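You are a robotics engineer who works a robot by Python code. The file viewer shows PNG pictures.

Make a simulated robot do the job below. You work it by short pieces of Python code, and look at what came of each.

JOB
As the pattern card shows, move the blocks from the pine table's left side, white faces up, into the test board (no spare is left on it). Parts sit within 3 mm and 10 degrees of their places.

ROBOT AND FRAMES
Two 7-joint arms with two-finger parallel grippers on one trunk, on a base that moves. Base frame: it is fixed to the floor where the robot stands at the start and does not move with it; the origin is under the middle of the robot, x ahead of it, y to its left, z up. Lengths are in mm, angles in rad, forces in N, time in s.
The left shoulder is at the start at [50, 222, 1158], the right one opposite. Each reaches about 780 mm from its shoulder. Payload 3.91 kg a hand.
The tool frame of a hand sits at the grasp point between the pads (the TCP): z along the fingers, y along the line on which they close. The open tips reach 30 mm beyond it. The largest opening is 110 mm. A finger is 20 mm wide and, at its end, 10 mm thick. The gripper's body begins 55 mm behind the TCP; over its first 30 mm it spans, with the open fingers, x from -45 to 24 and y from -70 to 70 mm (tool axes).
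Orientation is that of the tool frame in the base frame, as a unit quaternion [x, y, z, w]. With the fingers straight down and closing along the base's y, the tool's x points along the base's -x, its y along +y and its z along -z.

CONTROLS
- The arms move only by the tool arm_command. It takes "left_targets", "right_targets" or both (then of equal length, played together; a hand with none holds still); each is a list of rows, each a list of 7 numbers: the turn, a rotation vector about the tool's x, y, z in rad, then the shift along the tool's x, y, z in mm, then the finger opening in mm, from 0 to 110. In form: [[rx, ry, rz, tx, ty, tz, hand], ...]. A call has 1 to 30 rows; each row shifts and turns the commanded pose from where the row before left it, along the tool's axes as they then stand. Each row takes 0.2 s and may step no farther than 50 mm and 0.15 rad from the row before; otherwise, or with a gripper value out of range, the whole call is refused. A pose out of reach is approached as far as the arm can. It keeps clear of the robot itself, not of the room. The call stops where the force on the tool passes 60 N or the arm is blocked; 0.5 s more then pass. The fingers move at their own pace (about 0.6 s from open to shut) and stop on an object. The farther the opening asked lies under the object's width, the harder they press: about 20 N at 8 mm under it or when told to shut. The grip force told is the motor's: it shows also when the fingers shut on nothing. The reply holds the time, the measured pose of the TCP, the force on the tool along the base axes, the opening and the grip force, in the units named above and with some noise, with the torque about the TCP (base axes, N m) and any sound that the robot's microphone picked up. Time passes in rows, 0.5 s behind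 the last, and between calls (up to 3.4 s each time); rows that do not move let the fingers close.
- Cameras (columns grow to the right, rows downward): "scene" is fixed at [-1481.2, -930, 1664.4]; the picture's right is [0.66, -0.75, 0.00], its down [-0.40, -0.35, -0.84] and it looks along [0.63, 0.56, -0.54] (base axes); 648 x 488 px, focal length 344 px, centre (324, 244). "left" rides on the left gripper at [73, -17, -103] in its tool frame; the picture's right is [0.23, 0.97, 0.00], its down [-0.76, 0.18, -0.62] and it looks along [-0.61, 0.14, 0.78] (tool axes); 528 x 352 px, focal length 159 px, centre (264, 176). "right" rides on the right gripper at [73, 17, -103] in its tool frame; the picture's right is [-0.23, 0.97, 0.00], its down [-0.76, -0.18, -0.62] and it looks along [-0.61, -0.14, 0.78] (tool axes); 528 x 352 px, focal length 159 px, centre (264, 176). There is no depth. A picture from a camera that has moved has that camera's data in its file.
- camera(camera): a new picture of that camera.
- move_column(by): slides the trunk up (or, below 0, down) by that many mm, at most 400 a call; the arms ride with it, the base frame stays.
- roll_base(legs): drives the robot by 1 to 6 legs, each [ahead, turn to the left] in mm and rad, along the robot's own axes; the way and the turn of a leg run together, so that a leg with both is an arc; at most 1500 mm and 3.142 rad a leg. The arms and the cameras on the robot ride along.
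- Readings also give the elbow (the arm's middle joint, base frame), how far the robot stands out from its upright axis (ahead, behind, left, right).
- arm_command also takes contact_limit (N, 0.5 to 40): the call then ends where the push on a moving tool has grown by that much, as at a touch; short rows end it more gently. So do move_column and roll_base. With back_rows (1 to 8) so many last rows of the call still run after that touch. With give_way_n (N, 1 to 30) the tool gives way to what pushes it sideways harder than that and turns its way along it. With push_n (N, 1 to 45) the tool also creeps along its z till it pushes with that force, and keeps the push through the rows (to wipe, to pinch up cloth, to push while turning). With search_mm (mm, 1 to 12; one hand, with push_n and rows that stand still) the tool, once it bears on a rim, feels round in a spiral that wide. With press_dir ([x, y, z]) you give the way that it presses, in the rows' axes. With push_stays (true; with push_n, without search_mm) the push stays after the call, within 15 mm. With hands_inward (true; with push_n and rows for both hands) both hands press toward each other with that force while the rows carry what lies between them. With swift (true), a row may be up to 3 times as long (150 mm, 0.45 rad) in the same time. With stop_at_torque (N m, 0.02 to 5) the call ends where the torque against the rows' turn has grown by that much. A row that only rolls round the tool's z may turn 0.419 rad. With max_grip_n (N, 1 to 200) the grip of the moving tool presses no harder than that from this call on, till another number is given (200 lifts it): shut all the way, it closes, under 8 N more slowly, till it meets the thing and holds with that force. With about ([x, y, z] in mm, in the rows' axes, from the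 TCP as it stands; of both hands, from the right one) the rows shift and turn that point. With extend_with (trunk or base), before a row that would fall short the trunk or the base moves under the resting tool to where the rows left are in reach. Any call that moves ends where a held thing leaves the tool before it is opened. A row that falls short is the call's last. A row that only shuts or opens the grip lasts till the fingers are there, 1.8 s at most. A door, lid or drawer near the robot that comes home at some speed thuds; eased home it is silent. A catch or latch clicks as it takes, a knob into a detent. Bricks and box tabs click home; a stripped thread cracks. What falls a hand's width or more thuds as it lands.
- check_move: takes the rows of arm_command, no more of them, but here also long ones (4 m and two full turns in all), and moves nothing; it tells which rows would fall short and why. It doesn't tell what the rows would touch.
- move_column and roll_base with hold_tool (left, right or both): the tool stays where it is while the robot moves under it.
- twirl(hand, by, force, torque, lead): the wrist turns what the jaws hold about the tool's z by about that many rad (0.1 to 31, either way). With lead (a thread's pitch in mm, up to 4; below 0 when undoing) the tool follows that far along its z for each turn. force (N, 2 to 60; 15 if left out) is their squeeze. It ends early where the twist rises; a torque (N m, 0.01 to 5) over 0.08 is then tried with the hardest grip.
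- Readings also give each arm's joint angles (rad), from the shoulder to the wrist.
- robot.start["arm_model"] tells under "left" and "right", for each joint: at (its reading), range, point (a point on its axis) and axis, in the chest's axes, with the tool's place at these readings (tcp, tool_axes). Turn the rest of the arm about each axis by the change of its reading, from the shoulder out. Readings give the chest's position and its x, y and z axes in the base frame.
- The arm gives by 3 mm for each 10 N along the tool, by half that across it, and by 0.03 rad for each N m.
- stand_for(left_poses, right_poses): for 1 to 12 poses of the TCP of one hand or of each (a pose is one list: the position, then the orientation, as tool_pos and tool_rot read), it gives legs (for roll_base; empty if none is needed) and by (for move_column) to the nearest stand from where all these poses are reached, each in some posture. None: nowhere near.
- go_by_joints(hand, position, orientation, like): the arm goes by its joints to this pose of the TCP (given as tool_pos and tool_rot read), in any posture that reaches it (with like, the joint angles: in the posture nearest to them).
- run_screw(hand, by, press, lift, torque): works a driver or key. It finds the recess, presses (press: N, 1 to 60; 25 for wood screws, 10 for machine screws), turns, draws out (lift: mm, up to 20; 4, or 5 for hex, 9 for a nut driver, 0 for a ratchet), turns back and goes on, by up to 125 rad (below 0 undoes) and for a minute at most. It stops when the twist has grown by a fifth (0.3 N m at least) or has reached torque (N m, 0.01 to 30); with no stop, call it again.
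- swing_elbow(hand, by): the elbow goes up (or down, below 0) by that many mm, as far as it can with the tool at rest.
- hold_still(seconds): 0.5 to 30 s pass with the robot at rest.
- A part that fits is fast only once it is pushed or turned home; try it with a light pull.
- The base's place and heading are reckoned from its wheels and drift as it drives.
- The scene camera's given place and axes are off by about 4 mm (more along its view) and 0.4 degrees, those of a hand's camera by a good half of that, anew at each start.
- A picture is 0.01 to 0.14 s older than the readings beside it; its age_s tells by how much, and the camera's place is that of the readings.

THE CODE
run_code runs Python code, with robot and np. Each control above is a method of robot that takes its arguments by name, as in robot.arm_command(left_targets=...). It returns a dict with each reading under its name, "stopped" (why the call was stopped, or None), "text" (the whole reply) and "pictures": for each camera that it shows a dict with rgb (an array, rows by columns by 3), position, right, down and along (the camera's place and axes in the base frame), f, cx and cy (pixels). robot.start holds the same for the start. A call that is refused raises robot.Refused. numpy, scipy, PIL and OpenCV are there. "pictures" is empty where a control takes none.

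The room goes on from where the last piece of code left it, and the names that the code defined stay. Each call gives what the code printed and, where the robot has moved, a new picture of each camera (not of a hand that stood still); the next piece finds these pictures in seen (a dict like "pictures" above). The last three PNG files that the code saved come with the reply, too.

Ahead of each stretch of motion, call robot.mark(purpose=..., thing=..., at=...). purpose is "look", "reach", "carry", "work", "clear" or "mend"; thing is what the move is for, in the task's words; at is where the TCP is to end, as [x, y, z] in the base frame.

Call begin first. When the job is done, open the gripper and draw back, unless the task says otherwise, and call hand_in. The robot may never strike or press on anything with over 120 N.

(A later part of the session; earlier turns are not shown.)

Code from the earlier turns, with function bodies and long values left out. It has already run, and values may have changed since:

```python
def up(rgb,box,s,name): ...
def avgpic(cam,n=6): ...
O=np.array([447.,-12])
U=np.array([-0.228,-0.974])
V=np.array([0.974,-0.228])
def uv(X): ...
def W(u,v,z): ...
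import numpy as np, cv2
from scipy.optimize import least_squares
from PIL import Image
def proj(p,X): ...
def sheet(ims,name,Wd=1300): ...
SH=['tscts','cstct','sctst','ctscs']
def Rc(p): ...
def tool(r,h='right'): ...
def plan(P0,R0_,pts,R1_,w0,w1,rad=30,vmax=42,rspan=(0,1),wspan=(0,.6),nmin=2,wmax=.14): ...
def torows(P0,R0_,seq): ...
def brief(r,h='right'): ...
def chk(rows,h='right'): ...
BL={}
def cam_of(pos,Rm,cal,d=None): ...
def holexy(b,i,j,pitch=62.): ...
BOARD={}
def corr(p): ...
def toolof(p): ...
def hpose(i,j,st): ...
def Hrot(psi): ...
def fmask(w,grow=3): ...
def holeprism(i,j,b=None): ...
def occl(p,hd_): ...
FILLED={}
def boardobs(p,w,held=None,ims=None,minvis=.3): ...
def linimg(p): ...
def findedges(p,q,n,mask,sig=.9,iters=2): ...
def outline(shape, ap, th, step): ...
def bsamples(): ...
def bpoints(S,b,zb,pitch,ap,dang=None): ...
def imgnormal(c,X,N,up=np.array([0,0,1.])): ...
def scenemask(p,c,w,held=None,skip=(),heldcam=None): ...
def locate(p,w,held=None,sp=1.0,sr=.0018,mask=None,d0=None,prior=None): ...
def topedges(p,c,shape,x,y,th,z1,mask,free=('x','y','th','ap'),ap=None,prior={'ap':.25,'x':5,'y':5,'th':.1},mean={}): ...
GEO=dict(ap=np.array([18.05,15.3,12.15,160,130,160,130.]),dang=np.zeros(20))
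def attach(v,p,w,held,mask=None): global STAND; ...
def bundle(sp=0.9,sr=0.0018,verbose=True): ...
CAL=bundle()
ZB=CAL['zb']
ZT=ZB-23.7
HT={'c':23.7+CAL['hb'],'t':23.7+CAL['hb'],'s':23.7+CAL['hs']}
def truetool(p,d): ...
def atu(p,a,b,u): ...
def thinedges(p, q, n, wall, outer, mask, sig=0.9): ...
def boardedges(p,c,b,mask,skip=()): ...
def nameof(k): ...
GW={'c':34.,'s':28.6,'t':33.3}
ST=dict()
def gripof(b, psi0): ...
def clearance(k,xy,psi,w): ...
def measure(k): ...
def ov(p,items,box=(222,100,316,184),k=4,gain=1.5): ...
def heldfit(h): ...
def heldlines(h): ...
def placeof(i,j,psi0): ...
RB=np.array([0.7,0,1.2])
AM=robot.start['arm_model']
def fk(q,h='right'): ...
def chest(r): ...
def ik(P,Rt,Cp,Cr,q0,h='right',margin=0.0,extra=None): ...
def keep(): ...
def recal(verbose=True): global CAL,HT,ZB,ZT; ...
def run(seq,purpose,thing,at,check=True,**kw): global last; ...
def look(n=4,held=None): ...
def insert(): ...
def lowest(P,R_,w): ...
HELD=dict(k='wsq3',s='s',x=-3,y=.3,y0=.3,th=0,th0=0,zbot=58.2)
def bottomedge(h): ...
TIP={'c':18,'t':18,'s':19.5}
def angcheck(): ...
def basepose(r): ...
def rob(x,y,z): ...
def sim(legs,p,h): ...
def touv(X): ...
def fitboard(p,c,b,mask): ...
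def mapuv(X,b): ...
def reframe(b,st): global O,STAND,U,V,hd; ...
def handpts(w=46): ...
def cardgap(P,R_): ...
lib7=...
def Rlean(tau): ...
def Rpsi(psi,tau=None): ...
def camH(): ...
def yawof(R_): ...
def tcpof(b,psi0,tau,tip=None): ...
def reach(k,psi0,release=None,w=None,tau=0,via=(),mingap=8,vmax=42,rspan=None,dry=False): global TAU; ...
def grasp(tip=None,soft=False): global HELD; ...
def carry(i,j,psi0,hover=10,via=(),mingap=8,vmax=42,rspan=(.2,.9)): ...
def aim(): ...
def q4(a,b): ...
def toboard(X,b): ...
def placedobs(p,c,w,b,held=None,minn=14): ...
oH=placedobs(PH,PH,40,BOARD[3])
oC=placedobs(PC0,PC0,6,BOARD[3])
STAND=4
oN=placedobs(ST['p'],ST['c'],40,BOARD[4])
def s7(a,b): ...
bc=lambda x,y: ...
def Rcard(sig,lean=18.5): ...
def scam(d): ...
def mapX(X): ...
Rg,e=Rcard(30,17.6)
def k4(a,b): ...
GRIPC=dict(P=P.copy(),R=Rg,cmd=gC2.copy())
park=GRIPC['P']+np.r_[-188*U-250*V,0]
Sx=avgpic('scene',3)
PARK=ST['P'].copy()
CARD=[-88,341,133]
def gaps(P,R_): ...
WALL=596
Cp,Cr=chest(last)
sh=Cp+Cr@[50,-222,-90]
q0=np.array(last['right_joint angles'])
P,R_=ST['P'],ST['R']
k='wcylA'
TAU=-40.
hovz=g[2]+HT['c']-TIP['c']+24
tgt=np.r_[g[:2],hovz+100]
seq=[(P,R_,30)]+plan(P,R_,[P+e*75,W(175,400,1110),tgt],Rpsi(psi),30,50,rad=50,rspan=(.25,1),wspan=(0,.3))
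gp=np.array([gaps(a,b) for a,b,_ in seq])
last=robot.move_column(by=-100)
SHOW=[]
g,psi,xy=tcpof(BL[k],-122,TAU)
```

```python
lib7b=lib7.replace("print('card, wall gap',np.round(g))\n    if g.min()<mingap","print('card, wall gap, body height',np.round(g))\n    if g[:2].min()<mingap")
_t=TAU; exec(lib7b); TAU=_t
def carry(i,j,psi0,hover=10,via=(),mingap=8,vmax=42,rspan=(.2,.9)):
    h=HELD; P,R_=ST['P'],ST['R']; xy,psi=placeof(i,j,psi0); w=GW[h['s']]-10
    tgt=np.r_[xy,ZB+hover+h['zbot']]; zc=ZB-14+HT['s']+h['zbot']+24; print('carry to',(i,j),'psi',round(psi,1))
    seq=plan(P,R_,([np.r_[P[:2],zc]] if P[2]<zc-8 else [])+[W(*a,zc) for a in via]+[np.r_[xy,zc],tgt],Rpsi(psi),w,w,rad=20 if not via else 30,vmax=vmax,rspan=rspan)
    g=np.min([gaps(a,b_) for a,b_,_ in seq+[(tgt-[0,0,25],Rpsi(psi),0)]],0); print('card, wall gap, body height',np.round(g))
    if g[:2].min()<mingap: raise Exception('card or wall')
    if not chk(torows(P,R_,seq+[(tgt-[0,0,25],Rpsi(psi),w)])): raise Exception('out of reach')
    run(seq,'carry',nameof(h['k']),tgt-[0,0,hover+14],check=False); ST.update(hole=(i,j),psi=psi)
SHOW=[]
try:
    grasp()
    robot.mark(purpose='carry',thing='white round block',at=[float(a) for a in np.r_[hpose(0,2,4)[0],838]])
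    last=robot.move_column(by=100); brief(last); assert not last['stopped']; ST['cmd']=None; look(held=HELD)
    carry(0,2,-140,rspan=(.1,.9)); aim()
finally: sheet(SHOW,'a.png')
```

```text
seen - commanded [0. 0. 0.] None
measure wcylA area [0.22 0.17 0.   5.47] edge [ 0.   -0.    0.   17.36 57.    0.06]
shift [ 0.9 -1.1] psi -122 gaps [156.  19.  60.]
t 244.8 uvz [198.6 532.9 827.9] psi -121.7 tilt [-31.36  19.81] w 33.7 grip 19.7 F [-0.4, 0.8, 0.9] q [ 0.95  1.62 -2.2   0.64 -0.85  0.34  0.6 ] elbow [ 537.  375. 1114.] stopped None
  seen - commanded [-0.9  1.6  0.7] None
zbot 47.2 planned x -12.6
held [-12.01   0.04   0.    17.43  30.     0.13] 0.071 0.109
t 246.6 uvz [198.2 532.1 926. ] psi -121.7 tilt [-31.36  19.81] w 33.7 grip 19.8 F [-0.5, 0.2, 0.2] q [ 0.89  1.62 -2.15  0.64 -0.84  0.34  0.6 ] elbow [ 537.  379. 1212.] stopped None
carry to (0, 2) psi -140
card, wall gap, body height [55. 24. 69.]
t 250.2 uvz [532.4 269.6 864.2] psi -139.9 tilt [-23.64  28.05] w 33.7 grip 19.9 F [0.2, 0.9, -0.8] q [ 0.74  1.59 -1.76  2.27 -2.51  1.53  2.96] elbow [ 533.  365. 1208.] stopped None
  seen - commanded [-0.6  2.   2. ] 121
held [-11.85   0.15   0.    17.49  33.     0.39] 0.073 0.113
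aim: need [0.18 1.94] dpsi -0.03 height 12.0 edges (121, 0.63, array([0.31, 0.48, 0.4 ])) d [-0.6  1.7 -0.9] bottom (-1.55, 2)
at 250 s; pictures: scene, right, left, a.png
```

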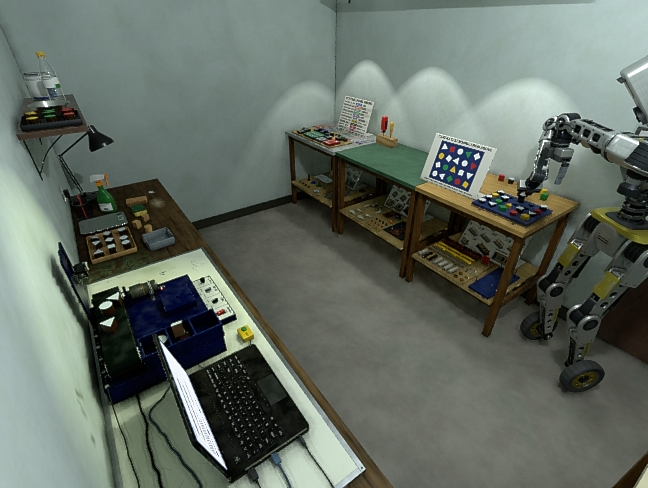

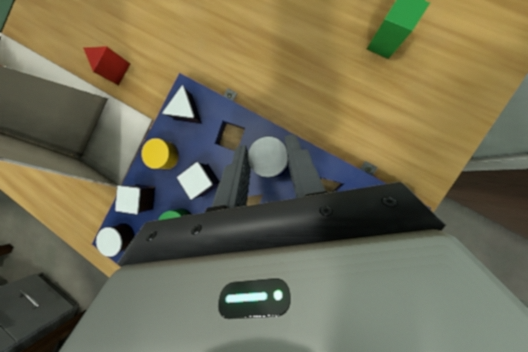

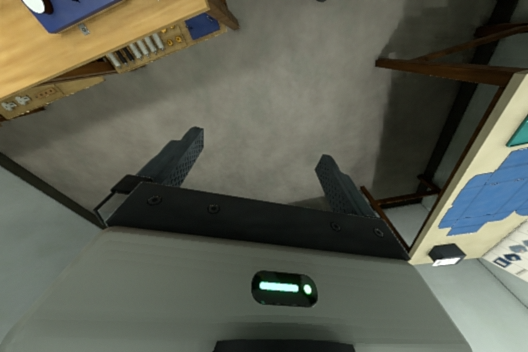

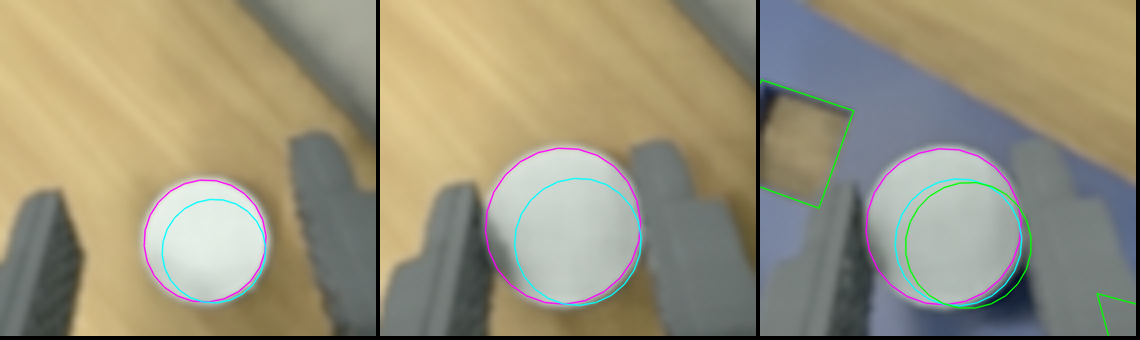

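```python
LM={}
for k_ in FILLED:
    o=[d[k_] for d in (oH,oC,oN) if k_ in d]
    if o: LM[k_]=np.mean(o,0)[:2]
def showloc(name):
    info=ST['info']; p=ST['p']; im=cv2.resize(np.clip(p['rgb'][:280],0,255).astype(np.uint8),None,fx=2.5,fy=2.5,interpolation=cv2.INTER_CUBIC)
    for q,e_ in zip(info['q'],info['e']): cv2.circle(im,(int(q[0]*2.5),int(q[1]*2.5)),2,(0,255,0) if abs(e_)<.5 else (255,0,0),-1)
    Image.fromarray(im).save(name)
def refine(held):
    p=ST['p']; b=BOARD[STAND]; d=ST['d'].copy(); info=ST['info']; pr=np.r_[0,0,0,(tool(last)[0]-toolof(p)[0]-RB)*.5]
    for it in range(2):
        c=cam_of(p['position'],Rc(p),CAL['cal'],d); o=placedobs(p,c,ST['w'],b,held); ks=[k for k in o if k in LM]
        Rb_=np.array([[np.cos(b[2]),-np.sin(b[2])],[np.sin(b[2]),np.cos(b[2])]])
        pt=lambda k,off:np.r_[holexy(b,*k,CAL['pitch'])+Rb_@off,ZB-14+HT[SH[k[0]][k[1]]]]
        ql=proj(c,np.array([pt(k,o[k][:2]) for k in ks])) if ks else np.zeros((0,2)); Xl=np.array([pt(k,LM[k]) for k in ks]).reshape(-1,3)
        S,q,n=boardedges(p,c,b,scenemask(p,c,ST['w'],held),skip=FILLED); X,_=bpoints(S,b,ZB,CAL['pitch'],GEO['ap'],GEO['dang'])
        def f(d):
            c=cam_of(p['position'],Rc(p),CAL['cal'],d); return np.r_[((proj(c,X)-q)*n).sum(1)/.4,(proj(c,Xl)-ql).ravel()/.25,(d-pr)[:3]/.0018,(d-pr)[3:]/.9]
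        s=least_squares(f,d,loss='cauchy',f_scale=1.2,x_scale=[.002]*3+[1]*3); d=s.x
    r=f(d); P,R_=truetool(p,d); print('refined by',np.round(P-ST['P'],2),'landmarks',len(ks),np.round(r[len(S):-6]*.25,1),'edges',len(S),'median',np.round(np.median(np.abs(r[:len(S)]))*.4,2),'sd',np.round(np.sqrt(np.diag(np.linalg.inv(s.jac.T@s.jac)))[3:],2))
    ST.update(d=d,P=P,R=R_,c=cam_of(p['position'],Rc(p),CAL['cal'],d)); info.update(S=S,q=q,n=n,e=r[:len(S)]*.4)
    xy,psi=placeof(*ST['hole'],ST['psi']); ST.update(goal=np.r_[xy,ZB-14+held['zbot']],gpsi=psi); print('need',np.round(Hrot(psi).T@(xy-P[:2]),2))
refine(HELD); showloc('a.png')
```

```text
refined by [-0.04 -0.    0.44] landmarks 5 [-0.3 -0.  -0.3 -0.  -0.2 -0.1 -0.1  0.1 -0.3  0. ] edges 122 median 0.1 sd [0.24 0.45 0.41]
need [0.14 1.95]
at 250 s; pictures: a.png
```

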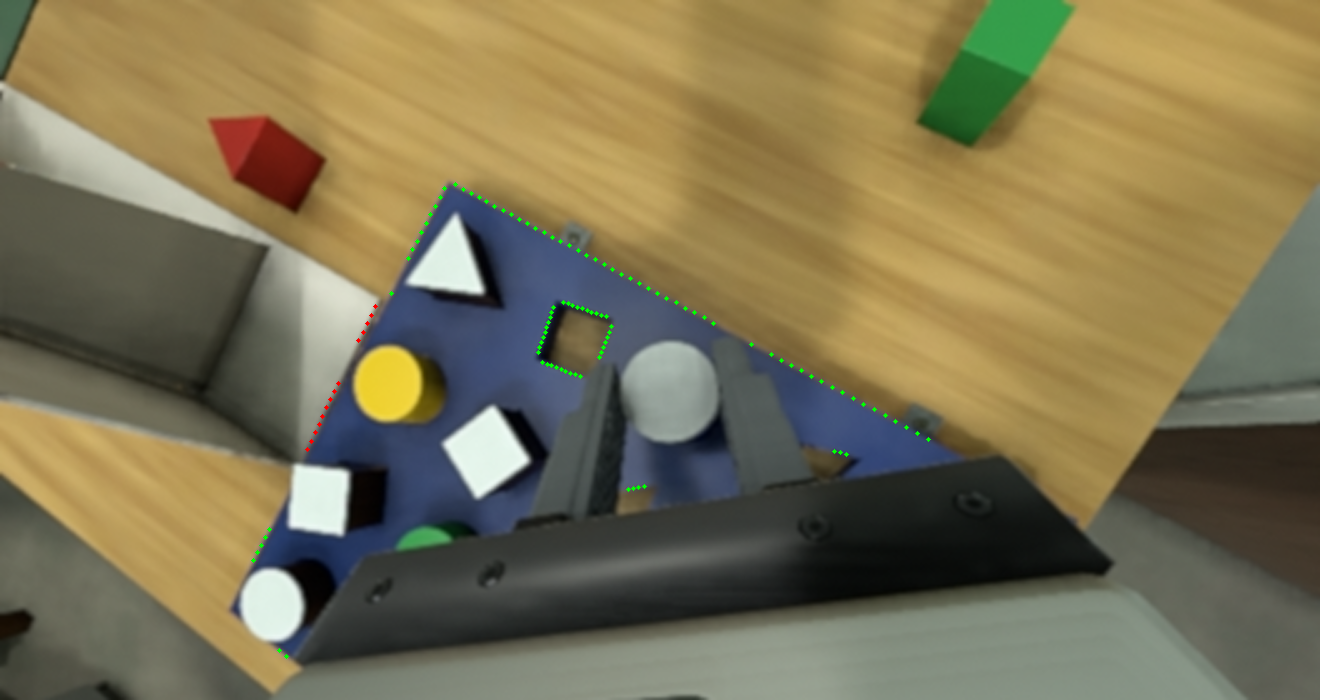

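```python
SHOW=[]; insert()
print(FILLED)
```

```text
t 252.2 uvz [536.  270.8 835.9] psi -140.6 tilt [-24.12  28.05] w 33.7 grip 19.7 F [-0.3, 0.0, 1.0] q [ 0.59  1.51 -1.67  2.19 -2.56  1.5   3.02] elbow [ 524.  357. 1192.] stopped stopped in row 6 (right hand): the force on the tool changed by as much as was asked; the commanded pose now lies on the row's line, as far along as the tool got
end - goal [-0.4 -0.7 -0.7]
{(3, 0): 'wcyl', (2, 1): 'gcyl', (3, 3): 'rcyl', (1, 1): 'wsq1', (2, 0): 'wsq2', (2, 3): 'wsq3', (0, 0): 'wtri', (2, 2): 'ytri', (3, 4): 'ysq', (1, 4): 'rtri', (3, 2): 'gsq', (1, 0): 'ycyl', (3, 1): 'wtri1', (0, 4): 'wsq4', (2, 4): 'wtri2', (0, 2): 'wcylA'}
at 252 s; pictures: scene, right
```

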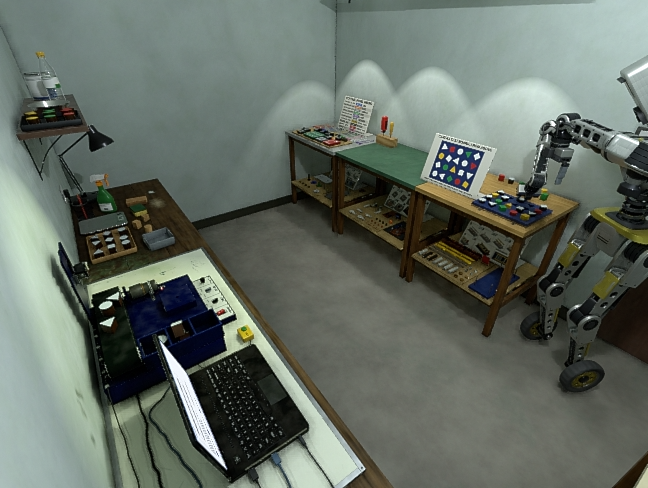

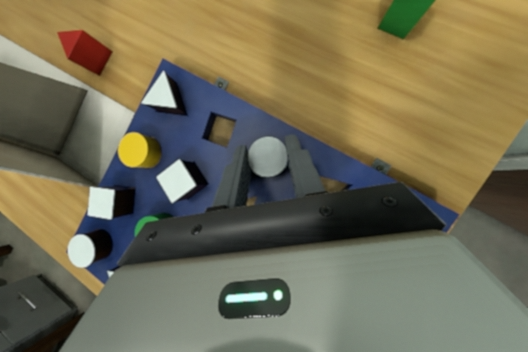

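```python
import inspect
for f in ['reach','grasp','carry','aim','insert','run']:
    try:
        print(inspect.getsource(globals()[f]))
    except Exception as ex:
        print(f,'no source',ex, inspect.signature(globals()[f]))
print({k:(v if not isinstance(v,dict) else {a:b for a,b in v.items() if np.size(b)<5}) for k,v in BL.items() if k in ('wcylB','rsq','gtri','wtri3','gsq2','ycyl2','rtri2')})
```

```text
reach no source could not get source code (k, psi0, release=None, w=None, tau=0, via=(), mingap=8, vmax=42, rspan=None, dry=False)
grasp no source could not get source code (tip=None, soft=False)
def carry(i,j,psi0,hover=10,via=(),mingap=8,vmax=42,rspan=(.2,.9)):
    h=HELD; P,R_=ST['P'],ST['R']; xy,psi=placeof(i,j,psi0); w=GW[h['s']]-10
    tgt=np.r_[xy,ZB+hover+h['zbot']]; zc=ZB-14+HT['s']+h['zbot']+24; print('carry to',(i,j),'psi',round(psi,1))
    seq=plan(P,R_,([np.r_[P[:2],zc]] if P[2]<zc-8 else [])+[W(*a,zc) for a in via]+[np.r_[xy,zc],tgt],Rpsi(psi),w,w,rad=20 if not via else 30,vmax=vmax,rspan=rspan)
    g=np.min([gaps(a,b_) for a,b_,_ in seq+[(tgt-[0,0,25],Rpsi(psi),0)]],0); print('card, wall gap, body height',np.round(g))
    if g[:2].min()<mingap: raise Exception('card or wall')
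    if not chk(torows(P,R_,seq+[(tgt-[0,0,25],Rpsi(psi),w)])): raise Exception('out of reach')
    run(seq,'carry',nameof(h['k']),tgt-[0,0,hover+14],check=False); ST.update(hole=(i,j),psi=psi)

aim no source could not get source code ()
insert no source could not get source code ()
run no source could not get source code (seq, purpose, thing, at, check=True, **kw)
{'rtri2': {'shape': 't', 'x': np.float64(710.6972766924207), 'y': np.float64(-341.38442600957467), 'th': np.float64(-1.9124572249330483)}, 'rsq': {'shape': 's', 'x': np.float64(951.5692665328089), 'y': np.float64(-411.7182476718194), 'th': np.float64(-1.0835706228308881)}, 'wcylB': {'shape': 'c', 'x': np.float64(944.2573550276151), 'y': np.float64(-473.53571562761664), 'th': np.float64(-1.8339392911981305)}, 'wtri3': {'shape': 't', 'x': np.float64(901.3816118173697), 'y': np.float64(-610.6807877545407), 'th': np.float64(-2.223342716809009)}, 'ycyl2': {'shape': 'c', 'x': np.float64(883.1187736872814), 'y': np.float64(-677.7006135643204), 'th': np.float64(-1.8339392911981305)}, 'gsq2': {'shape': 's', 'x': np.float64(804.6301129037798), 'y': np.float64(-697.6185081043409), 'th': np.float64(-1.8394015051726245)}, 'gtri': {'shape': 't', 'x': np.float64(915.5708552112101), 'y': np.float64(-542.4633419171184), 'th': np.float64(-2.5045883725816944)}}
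at 252 s; pictures: none, as the robot has not moved
```

```python
print('TAU',TAU)
for psi,tau in [(-140,-40),(-135,-36),(-125,-40),(-150,-35)]:
    print('---',psi,tau)
    try:
        reach('wcylB',psi,release='c',tau=tau,dry=True)
    except Exception as ex: print('EX',ex)
    print('TAU now',TAU)
import dis
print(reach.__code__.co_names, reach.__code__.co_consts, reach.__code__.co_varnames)
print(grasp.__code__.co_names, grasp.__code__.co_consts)
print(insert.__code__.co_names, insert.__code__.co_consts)
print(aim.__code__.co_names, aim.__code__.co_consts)
```

```text
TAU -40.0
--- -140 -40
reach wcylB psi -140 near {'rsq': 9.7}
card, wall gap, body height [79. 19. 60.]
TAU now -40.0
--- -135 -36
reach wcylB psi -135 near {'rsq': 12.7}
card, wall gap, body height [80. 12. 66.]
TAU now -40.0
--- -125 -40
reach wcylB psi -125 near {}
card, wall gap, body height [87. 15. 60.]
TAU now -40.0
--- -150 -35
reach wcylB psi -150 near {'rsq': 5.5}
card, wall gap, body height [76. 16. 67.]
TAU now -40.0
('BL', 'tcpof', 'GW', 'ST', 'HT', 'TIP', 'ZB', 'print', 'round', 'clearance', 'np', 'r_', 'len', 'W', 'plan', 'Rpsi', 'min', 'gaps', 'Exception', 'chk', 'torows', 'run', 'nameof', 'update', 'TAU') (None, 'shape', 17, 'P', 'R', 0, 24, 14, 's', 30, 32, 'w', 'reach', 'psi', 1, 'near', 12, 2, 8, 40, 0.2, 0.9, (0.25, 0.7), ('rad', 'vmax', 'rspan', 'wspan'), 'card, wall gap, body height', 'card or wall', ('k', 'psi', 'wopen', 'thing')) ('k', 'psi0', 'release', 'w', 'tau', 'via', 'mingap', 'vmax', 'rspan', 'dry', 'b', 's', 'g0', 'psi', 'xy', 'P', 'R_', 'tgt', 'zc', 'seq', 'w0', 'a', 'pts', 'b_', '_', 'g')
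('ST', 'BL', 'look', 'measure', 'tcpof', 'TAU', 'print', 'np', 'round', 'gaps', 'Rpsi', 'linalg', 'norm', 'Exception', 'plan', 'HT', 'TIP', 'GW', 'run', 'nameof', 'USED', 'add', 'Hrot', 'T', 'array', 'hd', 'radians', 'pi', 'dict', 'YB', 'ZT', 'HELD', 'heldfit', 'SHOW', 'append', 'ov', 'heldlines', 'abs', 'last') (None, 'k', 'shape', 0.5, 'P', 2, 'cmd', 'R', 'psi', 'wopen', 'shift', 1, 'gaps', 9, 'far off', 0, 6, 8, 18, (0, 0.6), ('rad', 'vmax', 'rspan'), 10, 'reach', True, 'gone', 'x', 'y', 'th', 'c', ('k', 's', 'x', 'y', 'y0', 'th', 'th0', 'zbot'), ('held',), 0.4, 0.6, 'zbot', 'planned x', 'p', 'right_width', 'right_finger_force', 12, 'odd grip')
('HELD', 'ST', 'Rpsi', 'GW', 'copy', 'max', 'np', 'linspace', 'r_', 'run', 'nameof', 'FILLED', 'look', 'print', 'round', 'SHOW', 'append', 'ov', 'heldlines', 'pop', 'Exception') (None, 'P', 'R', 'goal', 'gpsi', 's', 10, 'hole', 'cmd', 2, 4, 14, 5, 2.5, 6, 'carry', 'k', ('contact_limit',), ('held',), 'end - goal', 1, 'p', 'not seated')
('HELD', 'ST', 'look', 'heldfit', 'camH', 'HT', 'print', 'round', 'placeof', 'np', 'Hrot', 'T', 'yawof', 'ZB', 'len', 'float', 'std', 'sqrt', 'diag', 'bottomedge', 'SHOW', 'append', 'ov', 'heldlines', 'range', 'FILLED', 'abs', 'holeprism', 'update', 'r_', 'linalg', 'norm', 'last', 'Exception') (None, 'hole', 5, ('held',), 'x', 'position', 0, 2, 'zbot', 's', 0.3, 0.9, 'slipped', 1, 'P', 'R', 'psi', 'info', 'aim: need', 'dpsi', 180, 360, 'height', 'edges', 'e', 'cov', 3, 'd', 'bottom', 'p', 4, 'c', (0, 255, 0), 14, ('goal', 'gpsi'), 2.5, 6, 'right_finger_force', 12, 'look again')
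at 252 s; pictures: scene
```

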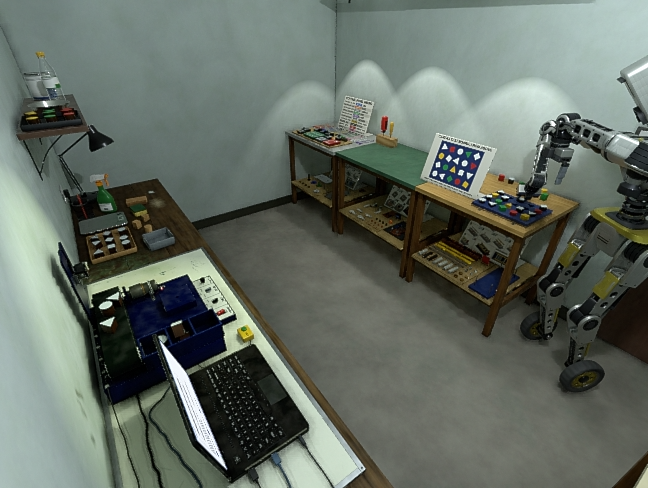

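```python
print(BOARD, GW, TIP, HT)
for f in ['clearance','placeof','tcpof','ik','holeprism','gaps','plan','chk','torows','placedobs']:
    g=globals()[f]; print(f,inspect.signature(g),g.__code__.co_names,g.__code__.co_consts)
print(HELD)
print(holeprism(1,3,0,5) if False else '')
```

```text
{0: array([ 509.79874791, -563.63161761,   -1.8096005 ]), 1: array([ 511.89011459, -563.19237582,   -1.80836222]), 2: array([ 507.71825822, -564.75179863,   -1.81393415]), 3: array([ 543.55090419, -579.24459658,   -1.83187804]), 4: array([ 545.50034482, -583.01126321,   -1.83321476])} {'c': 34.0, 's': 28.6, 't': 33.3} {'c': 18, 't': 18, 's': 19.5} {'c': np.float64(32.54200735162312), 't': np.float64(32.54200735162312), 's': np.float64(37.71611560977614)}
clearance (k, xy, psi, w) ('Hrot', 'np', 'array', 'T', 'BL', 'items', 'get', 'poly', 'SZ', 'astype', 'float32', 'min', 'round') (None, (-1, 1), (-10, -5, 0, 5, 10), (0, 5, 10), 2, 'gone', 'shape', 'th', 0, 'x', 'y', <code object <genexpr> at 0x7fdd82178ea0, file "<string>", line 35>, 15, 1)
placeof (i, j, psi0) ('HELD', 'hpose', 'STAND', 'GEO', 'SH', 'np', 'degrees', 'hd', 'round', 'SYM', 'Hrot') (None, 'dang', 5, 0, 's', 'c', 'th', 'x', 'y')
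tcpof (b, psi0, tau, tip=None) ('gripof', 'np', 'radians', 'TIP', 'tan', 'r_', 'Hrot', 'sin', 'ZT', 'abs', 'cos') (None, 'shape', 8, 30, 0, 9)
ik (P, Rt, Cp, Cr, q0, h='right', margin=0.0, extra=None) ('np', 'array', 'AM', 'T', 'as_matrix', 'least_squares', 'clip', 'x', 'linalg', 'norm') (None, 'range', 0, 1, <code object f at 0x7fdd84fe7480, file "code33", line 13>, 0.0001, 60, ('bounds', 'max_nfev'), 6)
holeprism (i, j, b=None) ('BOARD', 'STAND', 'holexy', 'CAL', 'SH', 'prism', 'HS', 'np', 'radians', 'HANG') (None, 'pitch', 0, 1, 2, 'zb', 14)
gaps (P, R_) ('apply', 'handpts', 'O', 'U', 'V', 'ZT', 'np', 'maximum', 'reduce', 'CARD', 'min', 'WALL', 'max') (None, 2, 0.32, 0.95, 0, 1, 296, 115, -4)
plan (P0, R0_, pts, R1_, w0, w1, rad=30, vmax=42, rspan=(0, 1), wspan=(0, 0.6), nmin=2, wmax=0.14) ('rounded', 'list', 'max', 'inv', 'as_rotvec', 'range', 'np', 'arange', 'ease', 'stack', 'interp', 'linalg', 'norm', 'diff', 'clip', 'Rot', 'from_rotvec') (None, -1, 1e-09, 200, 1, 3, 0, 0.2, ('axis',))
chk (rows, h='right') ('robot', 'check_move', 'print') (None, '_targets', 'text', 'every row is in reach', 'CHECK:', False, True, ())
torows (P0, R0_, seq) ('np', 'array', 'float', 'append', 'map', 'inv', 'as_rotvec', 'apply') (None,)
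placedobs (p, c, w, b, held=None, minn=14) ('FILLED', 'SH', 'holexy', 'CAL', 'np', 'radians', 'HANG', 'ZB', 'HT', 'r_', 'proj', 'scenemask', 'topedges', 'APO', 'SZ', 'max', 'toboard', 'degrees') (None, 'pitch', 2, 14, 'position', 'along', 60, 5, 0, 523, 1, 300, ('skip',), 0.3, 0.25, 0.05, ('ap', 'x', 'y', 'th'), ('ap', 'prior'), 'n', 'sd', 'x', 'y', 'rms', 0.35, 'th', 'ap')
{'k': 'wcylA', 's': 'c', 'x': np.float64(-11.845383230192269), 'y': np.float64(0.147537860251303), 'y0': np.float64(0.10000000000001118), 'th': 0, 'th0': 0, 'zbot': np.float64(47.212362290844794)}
at 252 s; pictures: none, as the robot has not moved
```

```python
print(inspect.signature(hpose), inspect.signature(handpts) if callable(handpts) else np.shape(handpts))
def fingerpts(w):
    pts=[]
    for sg in(-1,1):
        for z in np.arange(-55,31,5):
            th=10+max(0,(30-z))*0.12
            for x in (-10,-5,0,5,10):
                for y in (w/2,w/2+th/2,w/2+th): pts.append((x,sg*y,z))
    for x in np.linspace(-45,24,8):
        for y in np.linspace(-70,70,15):
            for z in (-55,-70,-85): pts.append((x,y,z))
    return np.array(pts,float)
RAD={'c':17.3,'s':20.5,'t':22.5}
def boardgap(P,R_,w,skip=()):
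    X=P+R_.apply(fingerpts(w)); out={}
    for (i,j),k in FILLED.items():
        if (i,j) in skip: continue
        s=BL[k]['shape']; hp=hpose(i,j,STAND) if False else None
        c=HC[(i,j)]; top=ZB-14+HT[s]
        dr=np.maximum(np.hypot(X[:,0]-c[0],X[:,1]-c[1])-RAD[s],0); dz=np.maximum(X[:,2]-top,0)
        d=np.hypot(dr,dz).min()
        if d<14: out[(i,j)]=round(float(d),1)
    return out, round(float(X[:,2].min()-ZB),1)
HC={(i,j):holeprism(i,j) for i in range(4) for j in range(5)}
print(type(HC[(0,0)]), np.shape(HC[(0,0)][0]))
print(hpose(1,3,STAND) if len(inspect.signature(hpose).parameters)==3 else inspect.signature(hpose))
```

```text
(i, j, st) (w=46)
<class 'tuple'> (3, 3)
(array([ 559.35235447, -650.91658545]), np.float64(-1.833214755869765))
at 252 s; pictures: none, as the robot has not moved
```

```python
HC={(i,j):hpose(i,j,STAND)[0] for i in range(4) for j in range(5)}
print({k:np.round(uv(v)) if True else v for k,v in HC.items() if k in[(0,0),(0,1),(0,2),(1,3),(3,4)]})
print([k for k in last.keys()])
def chest():
    return last['chest_pos'] if 'chest_pos' in last else None
for tau in (-40,):
  for psi in (-170,-160,-150,-140,-130,-120,-105,-90,-75,-60,-45):
    R_=Rpsi(psi,tau); off=Hrot(psi)@np.array([HELD['x'],0]) 
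    P=np.r_[HC[(1,3)]-off,ZB-14+HELD['zbot']]
    print(psi,np.round(uv(P[:2])),boardgap(P,R_,50),np.round(gaps(P,R_)))
print('check on current', np.round(uv(HC[(0,2)]-Hrot(-140)@np.array([HELD['x'],0])),1))
```

```text
Traceback (most recent call last):
  File "code95", line 2, in <module>
    print({k:np.round(uv(v)) if True else v for k,v in HC.items() if k in[(0,0),(0,1),(0,2),(1,3),(3,4)]})
                      ~~^^^
  File "code4", line 5, in uv
    def uv(X): return np.round([(X[:2]-O)@U,(X[:2]-O)@V,X[2]],0)
                                                        ~^^^
IndexError: index 2 is out of bounds for axis 0 with size 2
at 252 s; pictures: none, as the robot has not moved
```

```python
print({k:uv(np.r_[v,0]) for k,v in HC.items() if k in[(0,0),(0,1),(0,2),(1,3),(3,4)]})
print([k for k in last.keys()])
for tau in (-40,):
  for psi in (-170,-160,-150,-140,-130,-120,-105,-90,-75,-60,-45):
    R_=Rpsi(psi,tau); off=Hrot(psi)@np.array([HELD['x'],0]) 
    P=np.r_[HC[(1,3)]-off,ZB-14+HELD['zbot']]
    print(psi,uv(P),boardgap(P,R_,50),np.round(gaps(P,R_)))
print('check on current', uv(np.r_[HC[(0,2)]-Hrot(-140)@np.array([HELD['x'],0]),0]))
```

```text
{(0, 0): array([401., 280.,   0.]), (0, 1): array([463., 279.,   0.]), (0, 2): array([525., 278.,   0.]), (1, 3): array([587., 216.,   0.]), (3, 4): array([647.,  91.,   0.])}
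['stopped', 'text', 't', 'left_tool_pos', 'left_tool_rot', 'left_wrist_force', 'left_ft_torque', 'left_width', 'left_finger_force', 'left_joint angles', 'left_elbow', 'right_tool_pos', 'right_tool_rot', 'right_wrist_force', 'right_ft_torque', 'right_width', 'right_finger_force', 'right_joint angles', 'right_elbow', "right joints allow a turn about the tool's z of", 'trunk travel left (down, up)', 'robot x, y, heading', 'stands out', 'chest position', 'chest axes', 'stops so far', 'stopped in row 6 (right hand)', 'pictures']
-170 [589. 204. 837.] ({(1, 4): 1.2}, 3.8) [196. 360.  70.]
-160 [591. 205. 837.] ({(1, 4): 0.6}, 3.8) [203. 355.  70.]
-150 [593. 206. 837.] ({(2, 3): 12.2, (1, 4): 2.0}, 3.8) [210. 351.  70.]
-140 [594. 207. 837.] ({(2, 3): 7.7, (1, 4): 5.5}, 3.8) [211. 347.  70.]
-130 [596. 208. 837.] ({(2, 3): 3.4, (1, 4): 10.2}, 3.8) [213. 345.  70.]
-120 [597. 210. 837.] ({(2, 3): 0.8}, 3.8) [216. 342.  70.]
-105 [598. 213. 837.] ({(2, 3): 1.6}, 3.8) [223. 334.  70.]
-90 [599. 216. 837.] ({(2, 3): 4.8}, 3.8) [231. 324.  70.]
-75 [598. 219. 837.] ({(2, 3): 4.1}, 3.8) [223. 288.  70.]
-60 [597. 222. 837.] ({(2, 3): 4.2}, 3.8) [216. 250.  70.]
-45 [595. 224. 837.] ({(2, 3): 9.9, (1, 4): 6.9}, 3.8) [212. 219.  70.]
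check on current [533. 269.   0.]
at 252 s; pictures: none, as the robot has not moved
```

```python
def simpath(poses):
    P,R_=ST['P'],ST['R']; seq=[(a,b,50) for a,b in poses]
    r=robot.check_move(right_targets=torows(P,R_,seq)); return r['text']
def placepose(i,j,psi,tau,x=-11.8,zbot=47.2):
    return np.r_[HC[(i,j)]-Hrot(psi)@np.array([x,0]),ZB-14+zbot],Rpsi(psi,tau)
print(tcpof(BL['wcylB'],-132,-40))
for pp,pl in [(-132,-135),(-130,-130),(-125,-90),(-125,-45)]:
    out=tcpof(BL['wcylB'],pp,-40)
    Pp=[a for a in out if np.size(a)==3][0] if isinstance(out,tuple) else out
    Rp=Rpsi(pp,-40); Pq,Rq=placepose(1,3,pl,-40)
    print(pp,pl,simpath([(ST['P']+[0,0,45],ST['R']),(Pp+[0,0,55],Rp),(Pp,Rp),(Pp+[0,0,70],Rp),(Pq+[0,0,50],Rq),(Pq,Rq)])[:600])
```

```text
(array([ 933.7880639 , -480.49414515,  826.47422532]), -132, array([ 944.25735503, -473.53571563]))
-132 -135 every row is in reach
-130 -130 every row is in reach
-125 -90 right hand would fall short: row 5, 6 (row 5: joint 5 at its end (1 is at the shoulder); short by 197.0 mm and 0.297 rad; another posture of the arm reaches the last pose; with extend_with the robot looks for a place from which the rows are in reach)
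-125 -45 right hand would fall short: row 5, 6 (row 5: joint 2, 5 at its end (1 is at the shoulder); short by 207.0 mm and 0.698 rad; another posture of the arm reaches the last pose; with extend_with the robot looks for a place from which the rows are in reach)
at 252 s; pictures: scene
```

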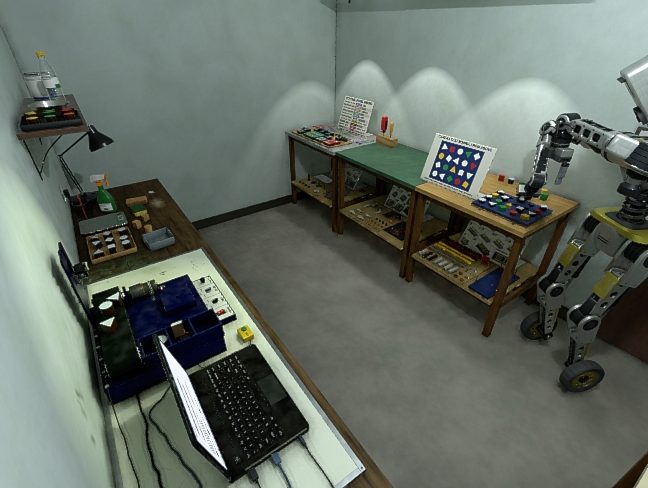

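```python
def pickpose(k,psi,tau):
    P,ps,_=tcpof(BL[k],psi,tau); return P,Rpsi(ps,tau),ps
def leg(k,pp,tau,i,j,pl):
    Pp,Rp,ps=pickpose(k,pp,tau); x=-(np.linalg.norm(Pp[:2]-[BL[k]['x'],BL[k]['y']]))*np.sign(-tau)
    Pq,Rq=placepose(i,j,pl,tau,x=x,zbot=Pp[2]-ZT)
    return [(Pp+[0,0,55],Rp),(Pp,Rp),(Pp+[0,0,70],Rp),(Pq+[0,0,50],Rq),(Pq,Rq),(Pq+[0,0,45],Rq)]
s0=[(ST['P']+[0,0,45],ST['R'])]
L1=leg('wcylB',-132,-40,1,3,-135); L2=leg('rsq',-138,-32,0,1,-81); L3=leg('gtri',-39,18,0,3,-16); L4=leg('wtri3',-23,17,1,2,9)
print([pickpose(k,p,t)[2] for k,p,t in[('rsq',-138,-32),('gtri',-39,18),('wtri3',-23,17)]])
print(simpath(s0+L1+L2)[:700]); print(simpath(s0+L1+L2+L3)[:700]); print(simpath(s0+L2)[:700])
print(last['right_joint angles'],[a['range'] for a in robot.start['arm_model']['right']['joints']] if 'joints' in robot.start['arm_model']['right'] else AM['right'].keys() if isinstance(AM,dict) else AM)
```

```text
[np.float64(-137.6940804161694), np.float64(-39.112400090068), np.float64(-22.99821100790398)]
every row is in reach
every row is in reach
every row is in reach
[0.592, 1.513, -1.672, 2.192, -2.555, 1.504, 3.021] dict_keys(['at', 'range', 'point', 'axis', 'slides', 'tcp', 'tool_axes'])
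at 252 s; pictures: scene
```

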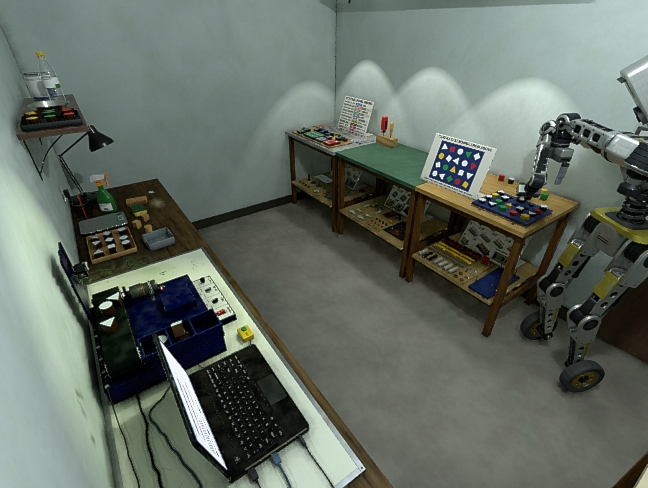

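```python
SHOW=[]; reach('wcylB',-132,release='c',tau=-40)
```

```text
reach wcylB psi -132 near {'rsq': 14.5}
card, wall gap, body height [83. 17. 60.]
t 255.7 uvz [330.3 538.  866.5] psi -132.1 tilt [-27.1   24.91] w 50.7 grip 0.0 F [-0.3, -0.4, -0.6] q [ 0.47  1.79 -1.95  1.32 -2.55  0.3   2.6 ] elbow [ 553.  398. 1259.] stopped None
at 256 s; pictures: scene, right
```

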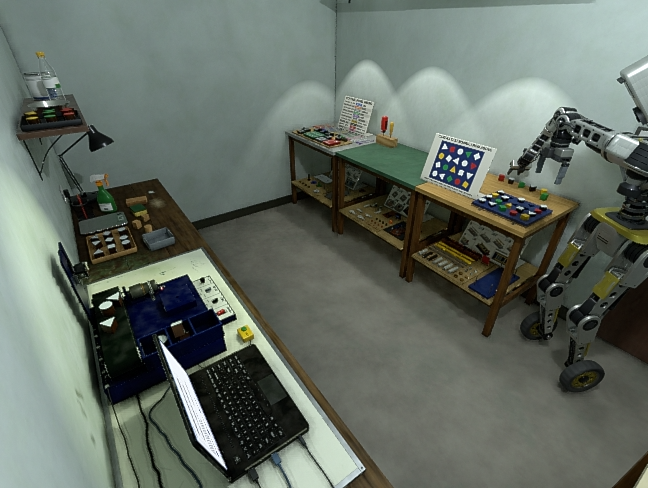

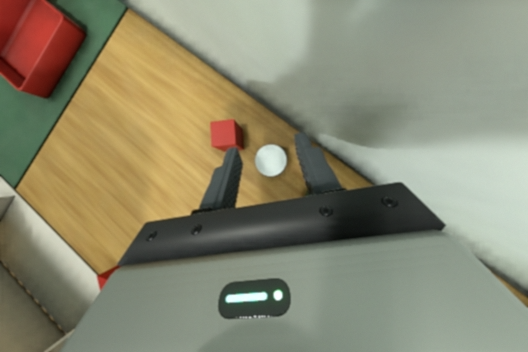

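```python
SHOW=[]; grasp(); sheet(SHOW,'a.png'); print(HELD)
```

```text
Traceback (most recent call last):
  File "code100", line 1, in <module>
    SHOW=[]; grasp(); sheet(SHOW,'a.png'); print(HELD)
             ~~~~~^^
  File "code24", line 8, in fmask
    for Q in fingerpts(w,s):
             ~~~~~~~~~^^^^^
TypeError: fingerpts() takes 1 positional argument but 2 were given
at 256 s; pictures: none, as the robot has not moved
```

```python
import gc,types,linecache,dis
myfp=fingerpts
cands=[o for o in gc.get_objects() if isinstance(o,types.FunctionType) and o.__name__=='fingerpts']
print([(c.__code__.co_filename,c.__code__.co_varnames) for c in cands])
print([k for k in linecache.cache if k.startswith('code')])
new={'fingerpts','RAD','HC','leg','s0','L1','L2','L3','L4','chest','simpath','placepose','pickpose','boardgap','P','R_','out','g','f','off','psi','tau','Pp','Rp','Pq','Rq','pp','pl','dis'}
def allnames(c):
    s={i.argval for i in dis.get_instructions(c) if i.opname=='LOAD_GLOBAL'}
    for k in c.co_consts:
        if isinstance(k,types.CodeType): s|=allnames(k)
    return s
for n,o in list(globals().items()):
    if isinstance(o,types.FunctionType) and o.__code__.co_filename.startswith('code'):
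        hit=allnames(o.__code__)&new
        if hit: print(n,o.__code__.co_filename,hit)
dis.dis(fmask)
```

```text
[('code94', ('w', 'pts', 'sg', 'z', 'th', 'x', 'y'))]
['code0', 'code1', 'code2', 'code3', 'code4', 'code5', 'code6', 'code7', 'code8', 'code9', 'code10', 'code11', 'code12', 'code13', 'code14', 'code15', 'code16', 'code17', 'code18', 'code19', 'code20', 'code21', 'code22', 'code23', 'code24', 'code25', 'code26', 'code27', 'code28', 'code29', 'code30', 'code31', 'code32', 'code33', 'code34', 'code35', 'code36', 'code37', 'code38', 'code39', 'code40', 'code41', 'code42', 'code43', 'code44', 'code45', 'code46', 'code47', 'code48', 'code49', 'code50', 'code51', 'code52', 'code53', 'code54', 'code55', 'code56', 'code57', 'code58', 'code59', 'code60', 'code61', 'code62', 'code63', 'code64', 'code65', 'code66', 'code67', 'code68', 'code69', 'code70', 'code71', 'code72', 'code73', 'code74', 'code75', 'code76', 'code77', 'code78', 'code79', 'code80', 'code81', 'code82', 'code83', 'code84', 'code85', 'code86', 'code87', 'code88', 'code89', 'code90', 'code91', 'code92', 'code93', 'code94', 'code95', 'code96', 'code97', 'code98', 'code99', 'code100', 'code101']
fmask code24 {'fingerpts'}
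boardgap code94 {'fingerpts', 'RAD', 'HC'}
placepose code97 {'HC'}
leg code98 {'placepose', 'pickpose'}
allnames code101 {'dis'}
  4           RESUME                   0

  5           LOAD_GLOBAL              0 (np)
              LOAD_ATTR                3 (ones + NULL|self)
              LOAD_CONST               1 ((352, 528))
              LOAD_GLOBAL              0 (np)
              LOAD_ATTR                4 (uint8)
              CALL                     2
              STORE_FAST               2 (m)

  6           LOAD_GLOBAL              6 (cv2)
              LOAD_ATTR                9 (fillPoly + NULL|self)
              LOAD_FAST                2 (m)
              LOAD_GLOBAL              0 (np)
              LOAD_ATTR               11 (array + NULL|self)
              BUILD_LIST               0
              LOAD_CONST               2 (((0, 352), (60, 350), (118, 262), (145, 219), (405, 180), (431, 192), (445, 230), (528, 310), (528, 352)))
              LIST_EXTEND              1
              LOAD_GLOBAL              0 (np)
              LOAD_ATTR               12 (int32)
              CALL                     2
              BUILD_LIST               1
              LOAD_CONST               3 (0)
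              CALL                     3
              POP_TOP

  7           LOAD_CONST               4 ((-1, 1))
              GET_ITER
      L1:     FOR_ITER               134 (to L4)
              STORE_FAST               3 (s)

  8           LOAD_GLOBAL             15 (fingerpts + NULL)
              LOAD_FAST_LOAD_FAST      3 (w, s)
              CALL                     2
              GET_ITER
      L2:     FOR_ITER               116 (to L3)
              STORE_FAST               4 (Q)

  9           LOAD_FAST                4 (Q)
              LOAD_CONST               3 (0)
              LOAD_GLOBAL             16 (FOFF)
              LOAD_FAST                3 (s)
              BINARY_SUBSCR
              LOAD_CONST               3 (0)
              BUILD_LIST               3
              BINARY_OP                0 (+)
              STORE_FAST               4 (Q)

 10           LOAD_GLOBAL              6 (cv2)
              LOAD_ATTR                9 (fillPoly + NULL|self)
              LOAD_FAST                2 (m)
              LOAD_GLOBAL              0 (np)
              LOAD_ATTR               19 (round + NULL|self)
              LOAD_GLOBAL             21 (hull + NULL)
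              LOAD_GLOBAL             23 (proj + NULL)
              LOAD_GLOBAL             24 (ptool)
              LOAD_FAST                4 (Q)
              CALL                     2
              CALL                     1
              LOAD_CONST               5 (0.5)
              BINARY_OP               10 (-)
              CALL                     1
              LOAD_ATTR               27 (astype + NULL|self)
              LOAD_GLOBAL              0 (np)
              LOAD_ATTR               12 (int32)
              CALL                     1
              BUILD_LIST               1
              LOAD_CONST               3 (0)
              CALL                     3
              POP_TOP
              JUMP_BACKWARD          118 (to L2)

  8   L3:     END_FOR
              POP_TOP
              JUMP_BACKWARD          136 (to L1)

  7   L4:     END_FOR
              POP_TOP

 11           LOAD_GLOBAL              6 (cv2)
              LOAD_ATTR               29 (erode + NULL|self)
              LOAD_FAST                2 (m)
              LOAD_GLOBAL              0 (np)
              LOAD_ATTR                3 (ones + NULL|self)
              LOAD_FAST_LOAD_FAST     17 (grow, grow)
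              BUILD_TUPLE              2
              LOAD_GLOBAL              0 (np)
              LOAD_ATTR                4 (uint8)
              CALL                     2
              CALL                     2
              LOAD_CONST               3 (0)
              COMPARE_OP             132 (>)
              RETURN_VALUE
at 256 s; pictures: none, as the robot has not moved
```

```python
def fingerpts(w,s):
    tip=[(x,s*(w/2+y),z) for x in (-10,10) for (y,z) in ((0,30),(8.5,30),(9.5,10),(0,10))]
    up_=[(x,s*(w/2+y),z) for x in (-10.5,10.5) for (y,z) in ((0,10),(14,10),(16,-58),(0,-58))]
    return np.array(tip,float),np.array(up_,float)
def boardgap(P,R_,w,skip=()):
    X=P+R_.apply(myfp(w)); out={}
    for (i,j),k in FILLED.items():
        if (i,j) in skip: continue
        s=BL[k]['shape']; c=HC[(i,j)]; top=ZB-14+HT[s]
        dr=np.maximum(np.hypot(X[:,0]-c[0],X[:,1]-c[1])-RAD[s],0); dz=np.maximum(X[:,2]-top,0)
        d=np.hypot(dr,dz).min()
        if d<14: out[(i,j)]=round(float(d),1)
    return out, round(float(X[:,2].min()-ZB),1)
import ast
def srcof(name):
    fn=globals()[name]; k=fn.__code__.co_filename; src=''.join(linecache.cache[k][2])
    for n in ast.parse(src).body:
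        if isinstance(n,ast.FunctionDef) and n.name==name and n.lineno==fn.__code__.co_firstlineno: return ast.get_source_segment(src,n)
for n in ['reach','grasp','aim','insert','run','refine','gaps','handpts','tcpof','placedobs','look']: print(srcof(n))
```

```text
Traceback (most recent call last):
  File "code103", line 19, in <module>
    for n in ['reach','grasp','aim','insert','run','refine','gaps','handpts','tcpof','placedobs','look']: print(srcof(n))
                                                                                                                ~~~~~^^^
  File "code103", line 16, in srcof
    fn=globals()[name]; k=fn.__code__.co_filename; src=''.join(linecache.cache[k][2])
                                                               ~~~~~~~~~~~~~~~^^^
KeyError: '<string>'
at 256 s; pictures: none, as the robot has not moved
```

```python
for n in ['reach','grasp','aim','insert','run','refine','gaps','handpts','tcpof','placedobs','look']:
    try: print(srcof(n))
    except Exception as ex: print(n,'(no source)')
SHOW=[]; grasp(); sheet(SHOW,'a.png'); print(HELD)
```

```text
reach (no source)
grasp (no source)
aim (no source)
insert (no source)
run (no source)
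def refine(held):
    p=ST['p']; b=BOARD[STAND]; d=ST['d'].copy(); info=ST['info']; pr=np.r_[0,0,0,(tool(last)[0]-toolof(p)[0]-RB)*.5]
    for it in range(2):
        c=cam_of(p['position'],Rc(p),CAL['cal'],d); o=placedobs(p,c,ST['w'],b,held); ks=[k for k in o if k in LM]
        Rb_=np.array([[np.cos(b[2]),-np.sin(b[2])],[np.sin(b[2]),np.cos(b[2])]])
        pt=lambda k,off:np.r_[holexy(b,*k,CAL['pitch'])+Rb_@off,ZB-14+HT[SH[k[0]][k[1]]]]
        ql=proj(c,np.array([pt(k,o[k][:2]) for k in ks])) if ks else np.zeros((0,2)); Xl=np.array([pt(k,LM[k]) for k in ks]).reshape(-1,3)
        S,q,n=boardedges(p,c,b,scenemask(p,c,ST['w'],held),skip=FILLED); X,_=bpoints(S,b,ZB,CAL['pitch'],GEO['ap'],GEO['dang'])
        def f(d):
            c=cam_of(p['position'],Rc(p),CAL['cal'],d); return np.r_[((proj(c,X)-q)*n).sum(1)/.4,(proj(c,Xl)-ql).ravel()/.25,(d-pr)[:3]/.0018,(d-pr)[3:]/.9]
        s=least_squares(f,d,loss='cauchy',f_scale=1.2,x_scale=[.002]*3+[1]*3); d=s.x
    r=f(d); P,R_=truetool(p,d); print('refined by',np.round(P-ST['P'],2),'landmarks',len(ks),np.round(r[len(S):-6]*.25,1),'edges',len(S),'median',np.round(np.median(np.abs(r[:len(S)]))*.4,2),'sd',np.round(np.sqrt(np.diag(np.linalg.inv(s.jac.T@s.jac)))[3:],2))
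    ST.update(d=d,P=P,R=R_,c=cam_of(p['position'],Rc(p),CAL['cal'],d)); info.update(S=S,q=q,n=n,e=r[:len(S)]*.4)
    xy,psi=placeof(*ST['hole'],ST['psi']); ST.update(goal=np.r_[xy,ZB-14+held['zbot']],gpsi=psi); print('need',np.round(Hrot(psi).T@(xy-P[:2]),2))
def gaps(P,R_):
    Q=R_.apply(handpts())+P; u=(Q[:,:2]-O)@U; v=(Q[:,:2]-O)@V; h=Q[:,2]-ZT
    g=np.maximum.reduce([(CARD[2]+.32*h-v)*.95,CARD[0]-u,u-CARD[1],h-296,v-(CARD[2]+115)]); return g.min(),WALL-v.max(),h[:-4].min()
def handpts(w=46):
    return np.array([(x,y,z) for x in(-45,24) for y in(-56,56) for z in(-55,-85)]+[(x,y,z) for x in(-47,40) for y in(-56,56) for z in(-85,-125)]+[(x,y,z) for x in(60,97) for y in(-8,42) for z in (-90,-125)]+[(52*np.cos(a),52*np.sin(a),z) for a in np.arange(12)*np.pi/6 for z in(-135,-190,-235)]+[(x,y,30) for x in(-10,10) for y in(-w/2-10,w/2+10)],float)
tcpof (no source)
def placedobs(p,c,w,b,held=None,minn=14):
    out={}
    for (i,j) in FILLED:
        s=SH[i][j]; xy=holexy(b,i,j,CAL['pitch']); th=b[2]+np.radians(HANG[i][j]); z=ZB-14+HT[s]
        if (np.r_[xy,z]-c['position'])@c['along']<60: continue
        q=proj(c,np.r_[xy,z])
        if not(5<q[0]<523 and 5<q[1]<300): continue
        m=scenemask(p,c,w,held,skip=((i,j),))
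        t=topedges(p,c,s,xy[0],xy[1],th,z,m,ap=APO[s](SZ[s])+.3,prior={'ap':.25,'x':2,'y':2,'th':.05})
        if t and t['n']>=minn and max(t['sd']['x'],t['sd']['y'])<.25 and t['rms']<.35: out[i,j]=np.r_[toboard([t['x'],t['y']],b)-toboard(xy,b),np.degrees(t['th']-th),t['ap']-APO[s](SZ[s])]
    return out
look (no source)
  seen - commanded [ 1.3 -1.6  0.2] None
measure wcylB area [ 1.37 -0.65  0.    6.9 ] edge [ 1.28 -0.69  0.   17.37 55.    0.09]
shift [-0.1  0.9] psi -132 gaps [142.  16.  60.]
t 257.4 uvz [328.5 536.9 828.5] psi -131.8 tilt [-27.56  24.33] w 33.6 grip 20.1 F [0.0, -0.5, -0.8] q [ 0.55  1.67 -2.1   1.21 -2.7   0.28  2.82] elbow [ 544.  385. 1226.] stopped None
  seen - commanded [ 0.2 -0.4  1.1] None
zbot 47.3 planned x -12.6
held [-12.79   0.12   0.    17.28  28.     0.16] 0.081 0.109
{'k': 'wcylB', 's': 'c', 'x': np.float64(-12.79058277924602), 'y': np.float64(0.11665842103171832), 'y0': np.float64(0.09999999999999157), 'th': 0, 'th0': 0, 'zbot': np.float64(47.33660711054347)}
at 257 s; pictures: scene, right, a.png
```

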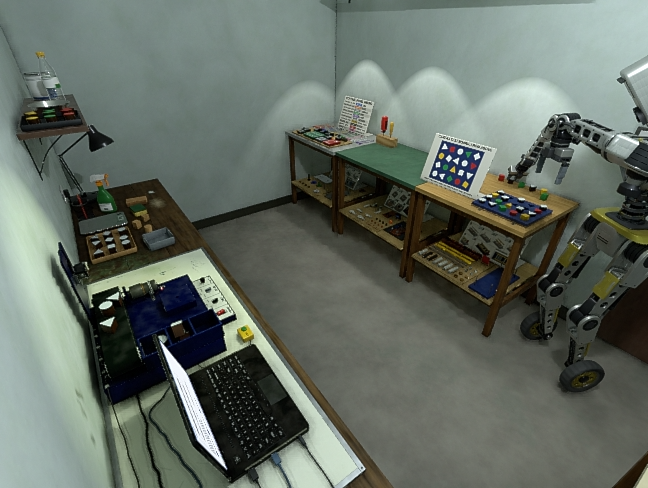

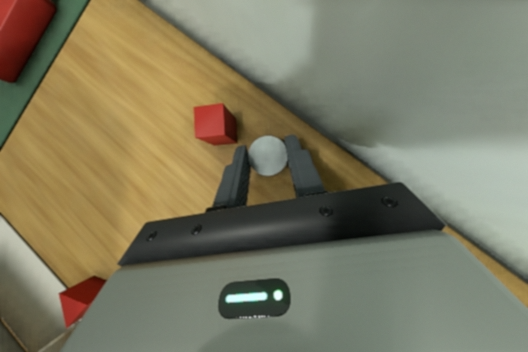

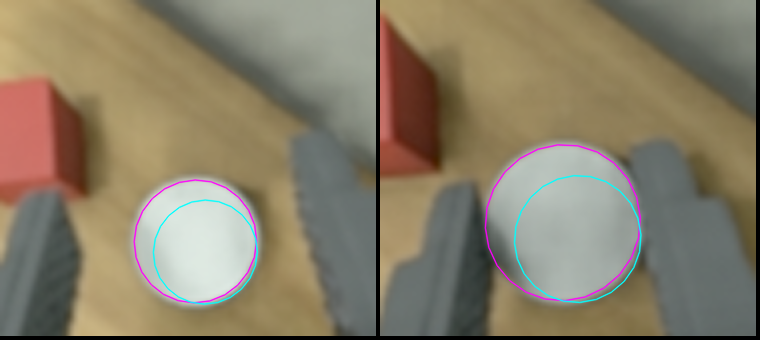

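```python
SHOW=[]; carry(1,3,-134); aim(); refine(HELD); sheet(SHOW,'a.png')
```

```text
carry to (1, 3) psi -134
card, wall gap, body height [85. 17. 65.]
t 261.7 uvz [596.6 208.3 859. ] psi -134.1 tilt [-26.62  25.71] w 33.2 grip 20.0 F [-0.1, -0.4, -0.6] q [ 0.3   1.29 -1.26  2.35 -2.59  1.88  3.01] elbow [ 531.  335. 1130.] stopped None
  seen - commanded [-0.6  0.3  0. ] 202
held [-12.68   0.14   0.    17.39  31.     0.1 ] 0.074 0.107
aim: need [-0.4   1.02] dpsi -0.02 height 8.9 edges (202, 0.12, array([0.21, 0.19, 0.14])) d [0.4 0.1 0.7] bottom (-3.17, 4)
refined by [0.06 0.19 0.18] landmarks 10 [-0.1 -0.1 -0.4 -0.1 -0.5 -0.2 -0.2 -0.2 -0.4 -0.2 -0.2 -0.1 -0.3 -0.3 -0.6 -0.  -0.1 -0.2  0.  -0.2] edges 199 median 0.1 sd [0.19 0.18 0.13]
need [-0.25  1.15]
at 262 s; pictures: scene, right, a.png
```

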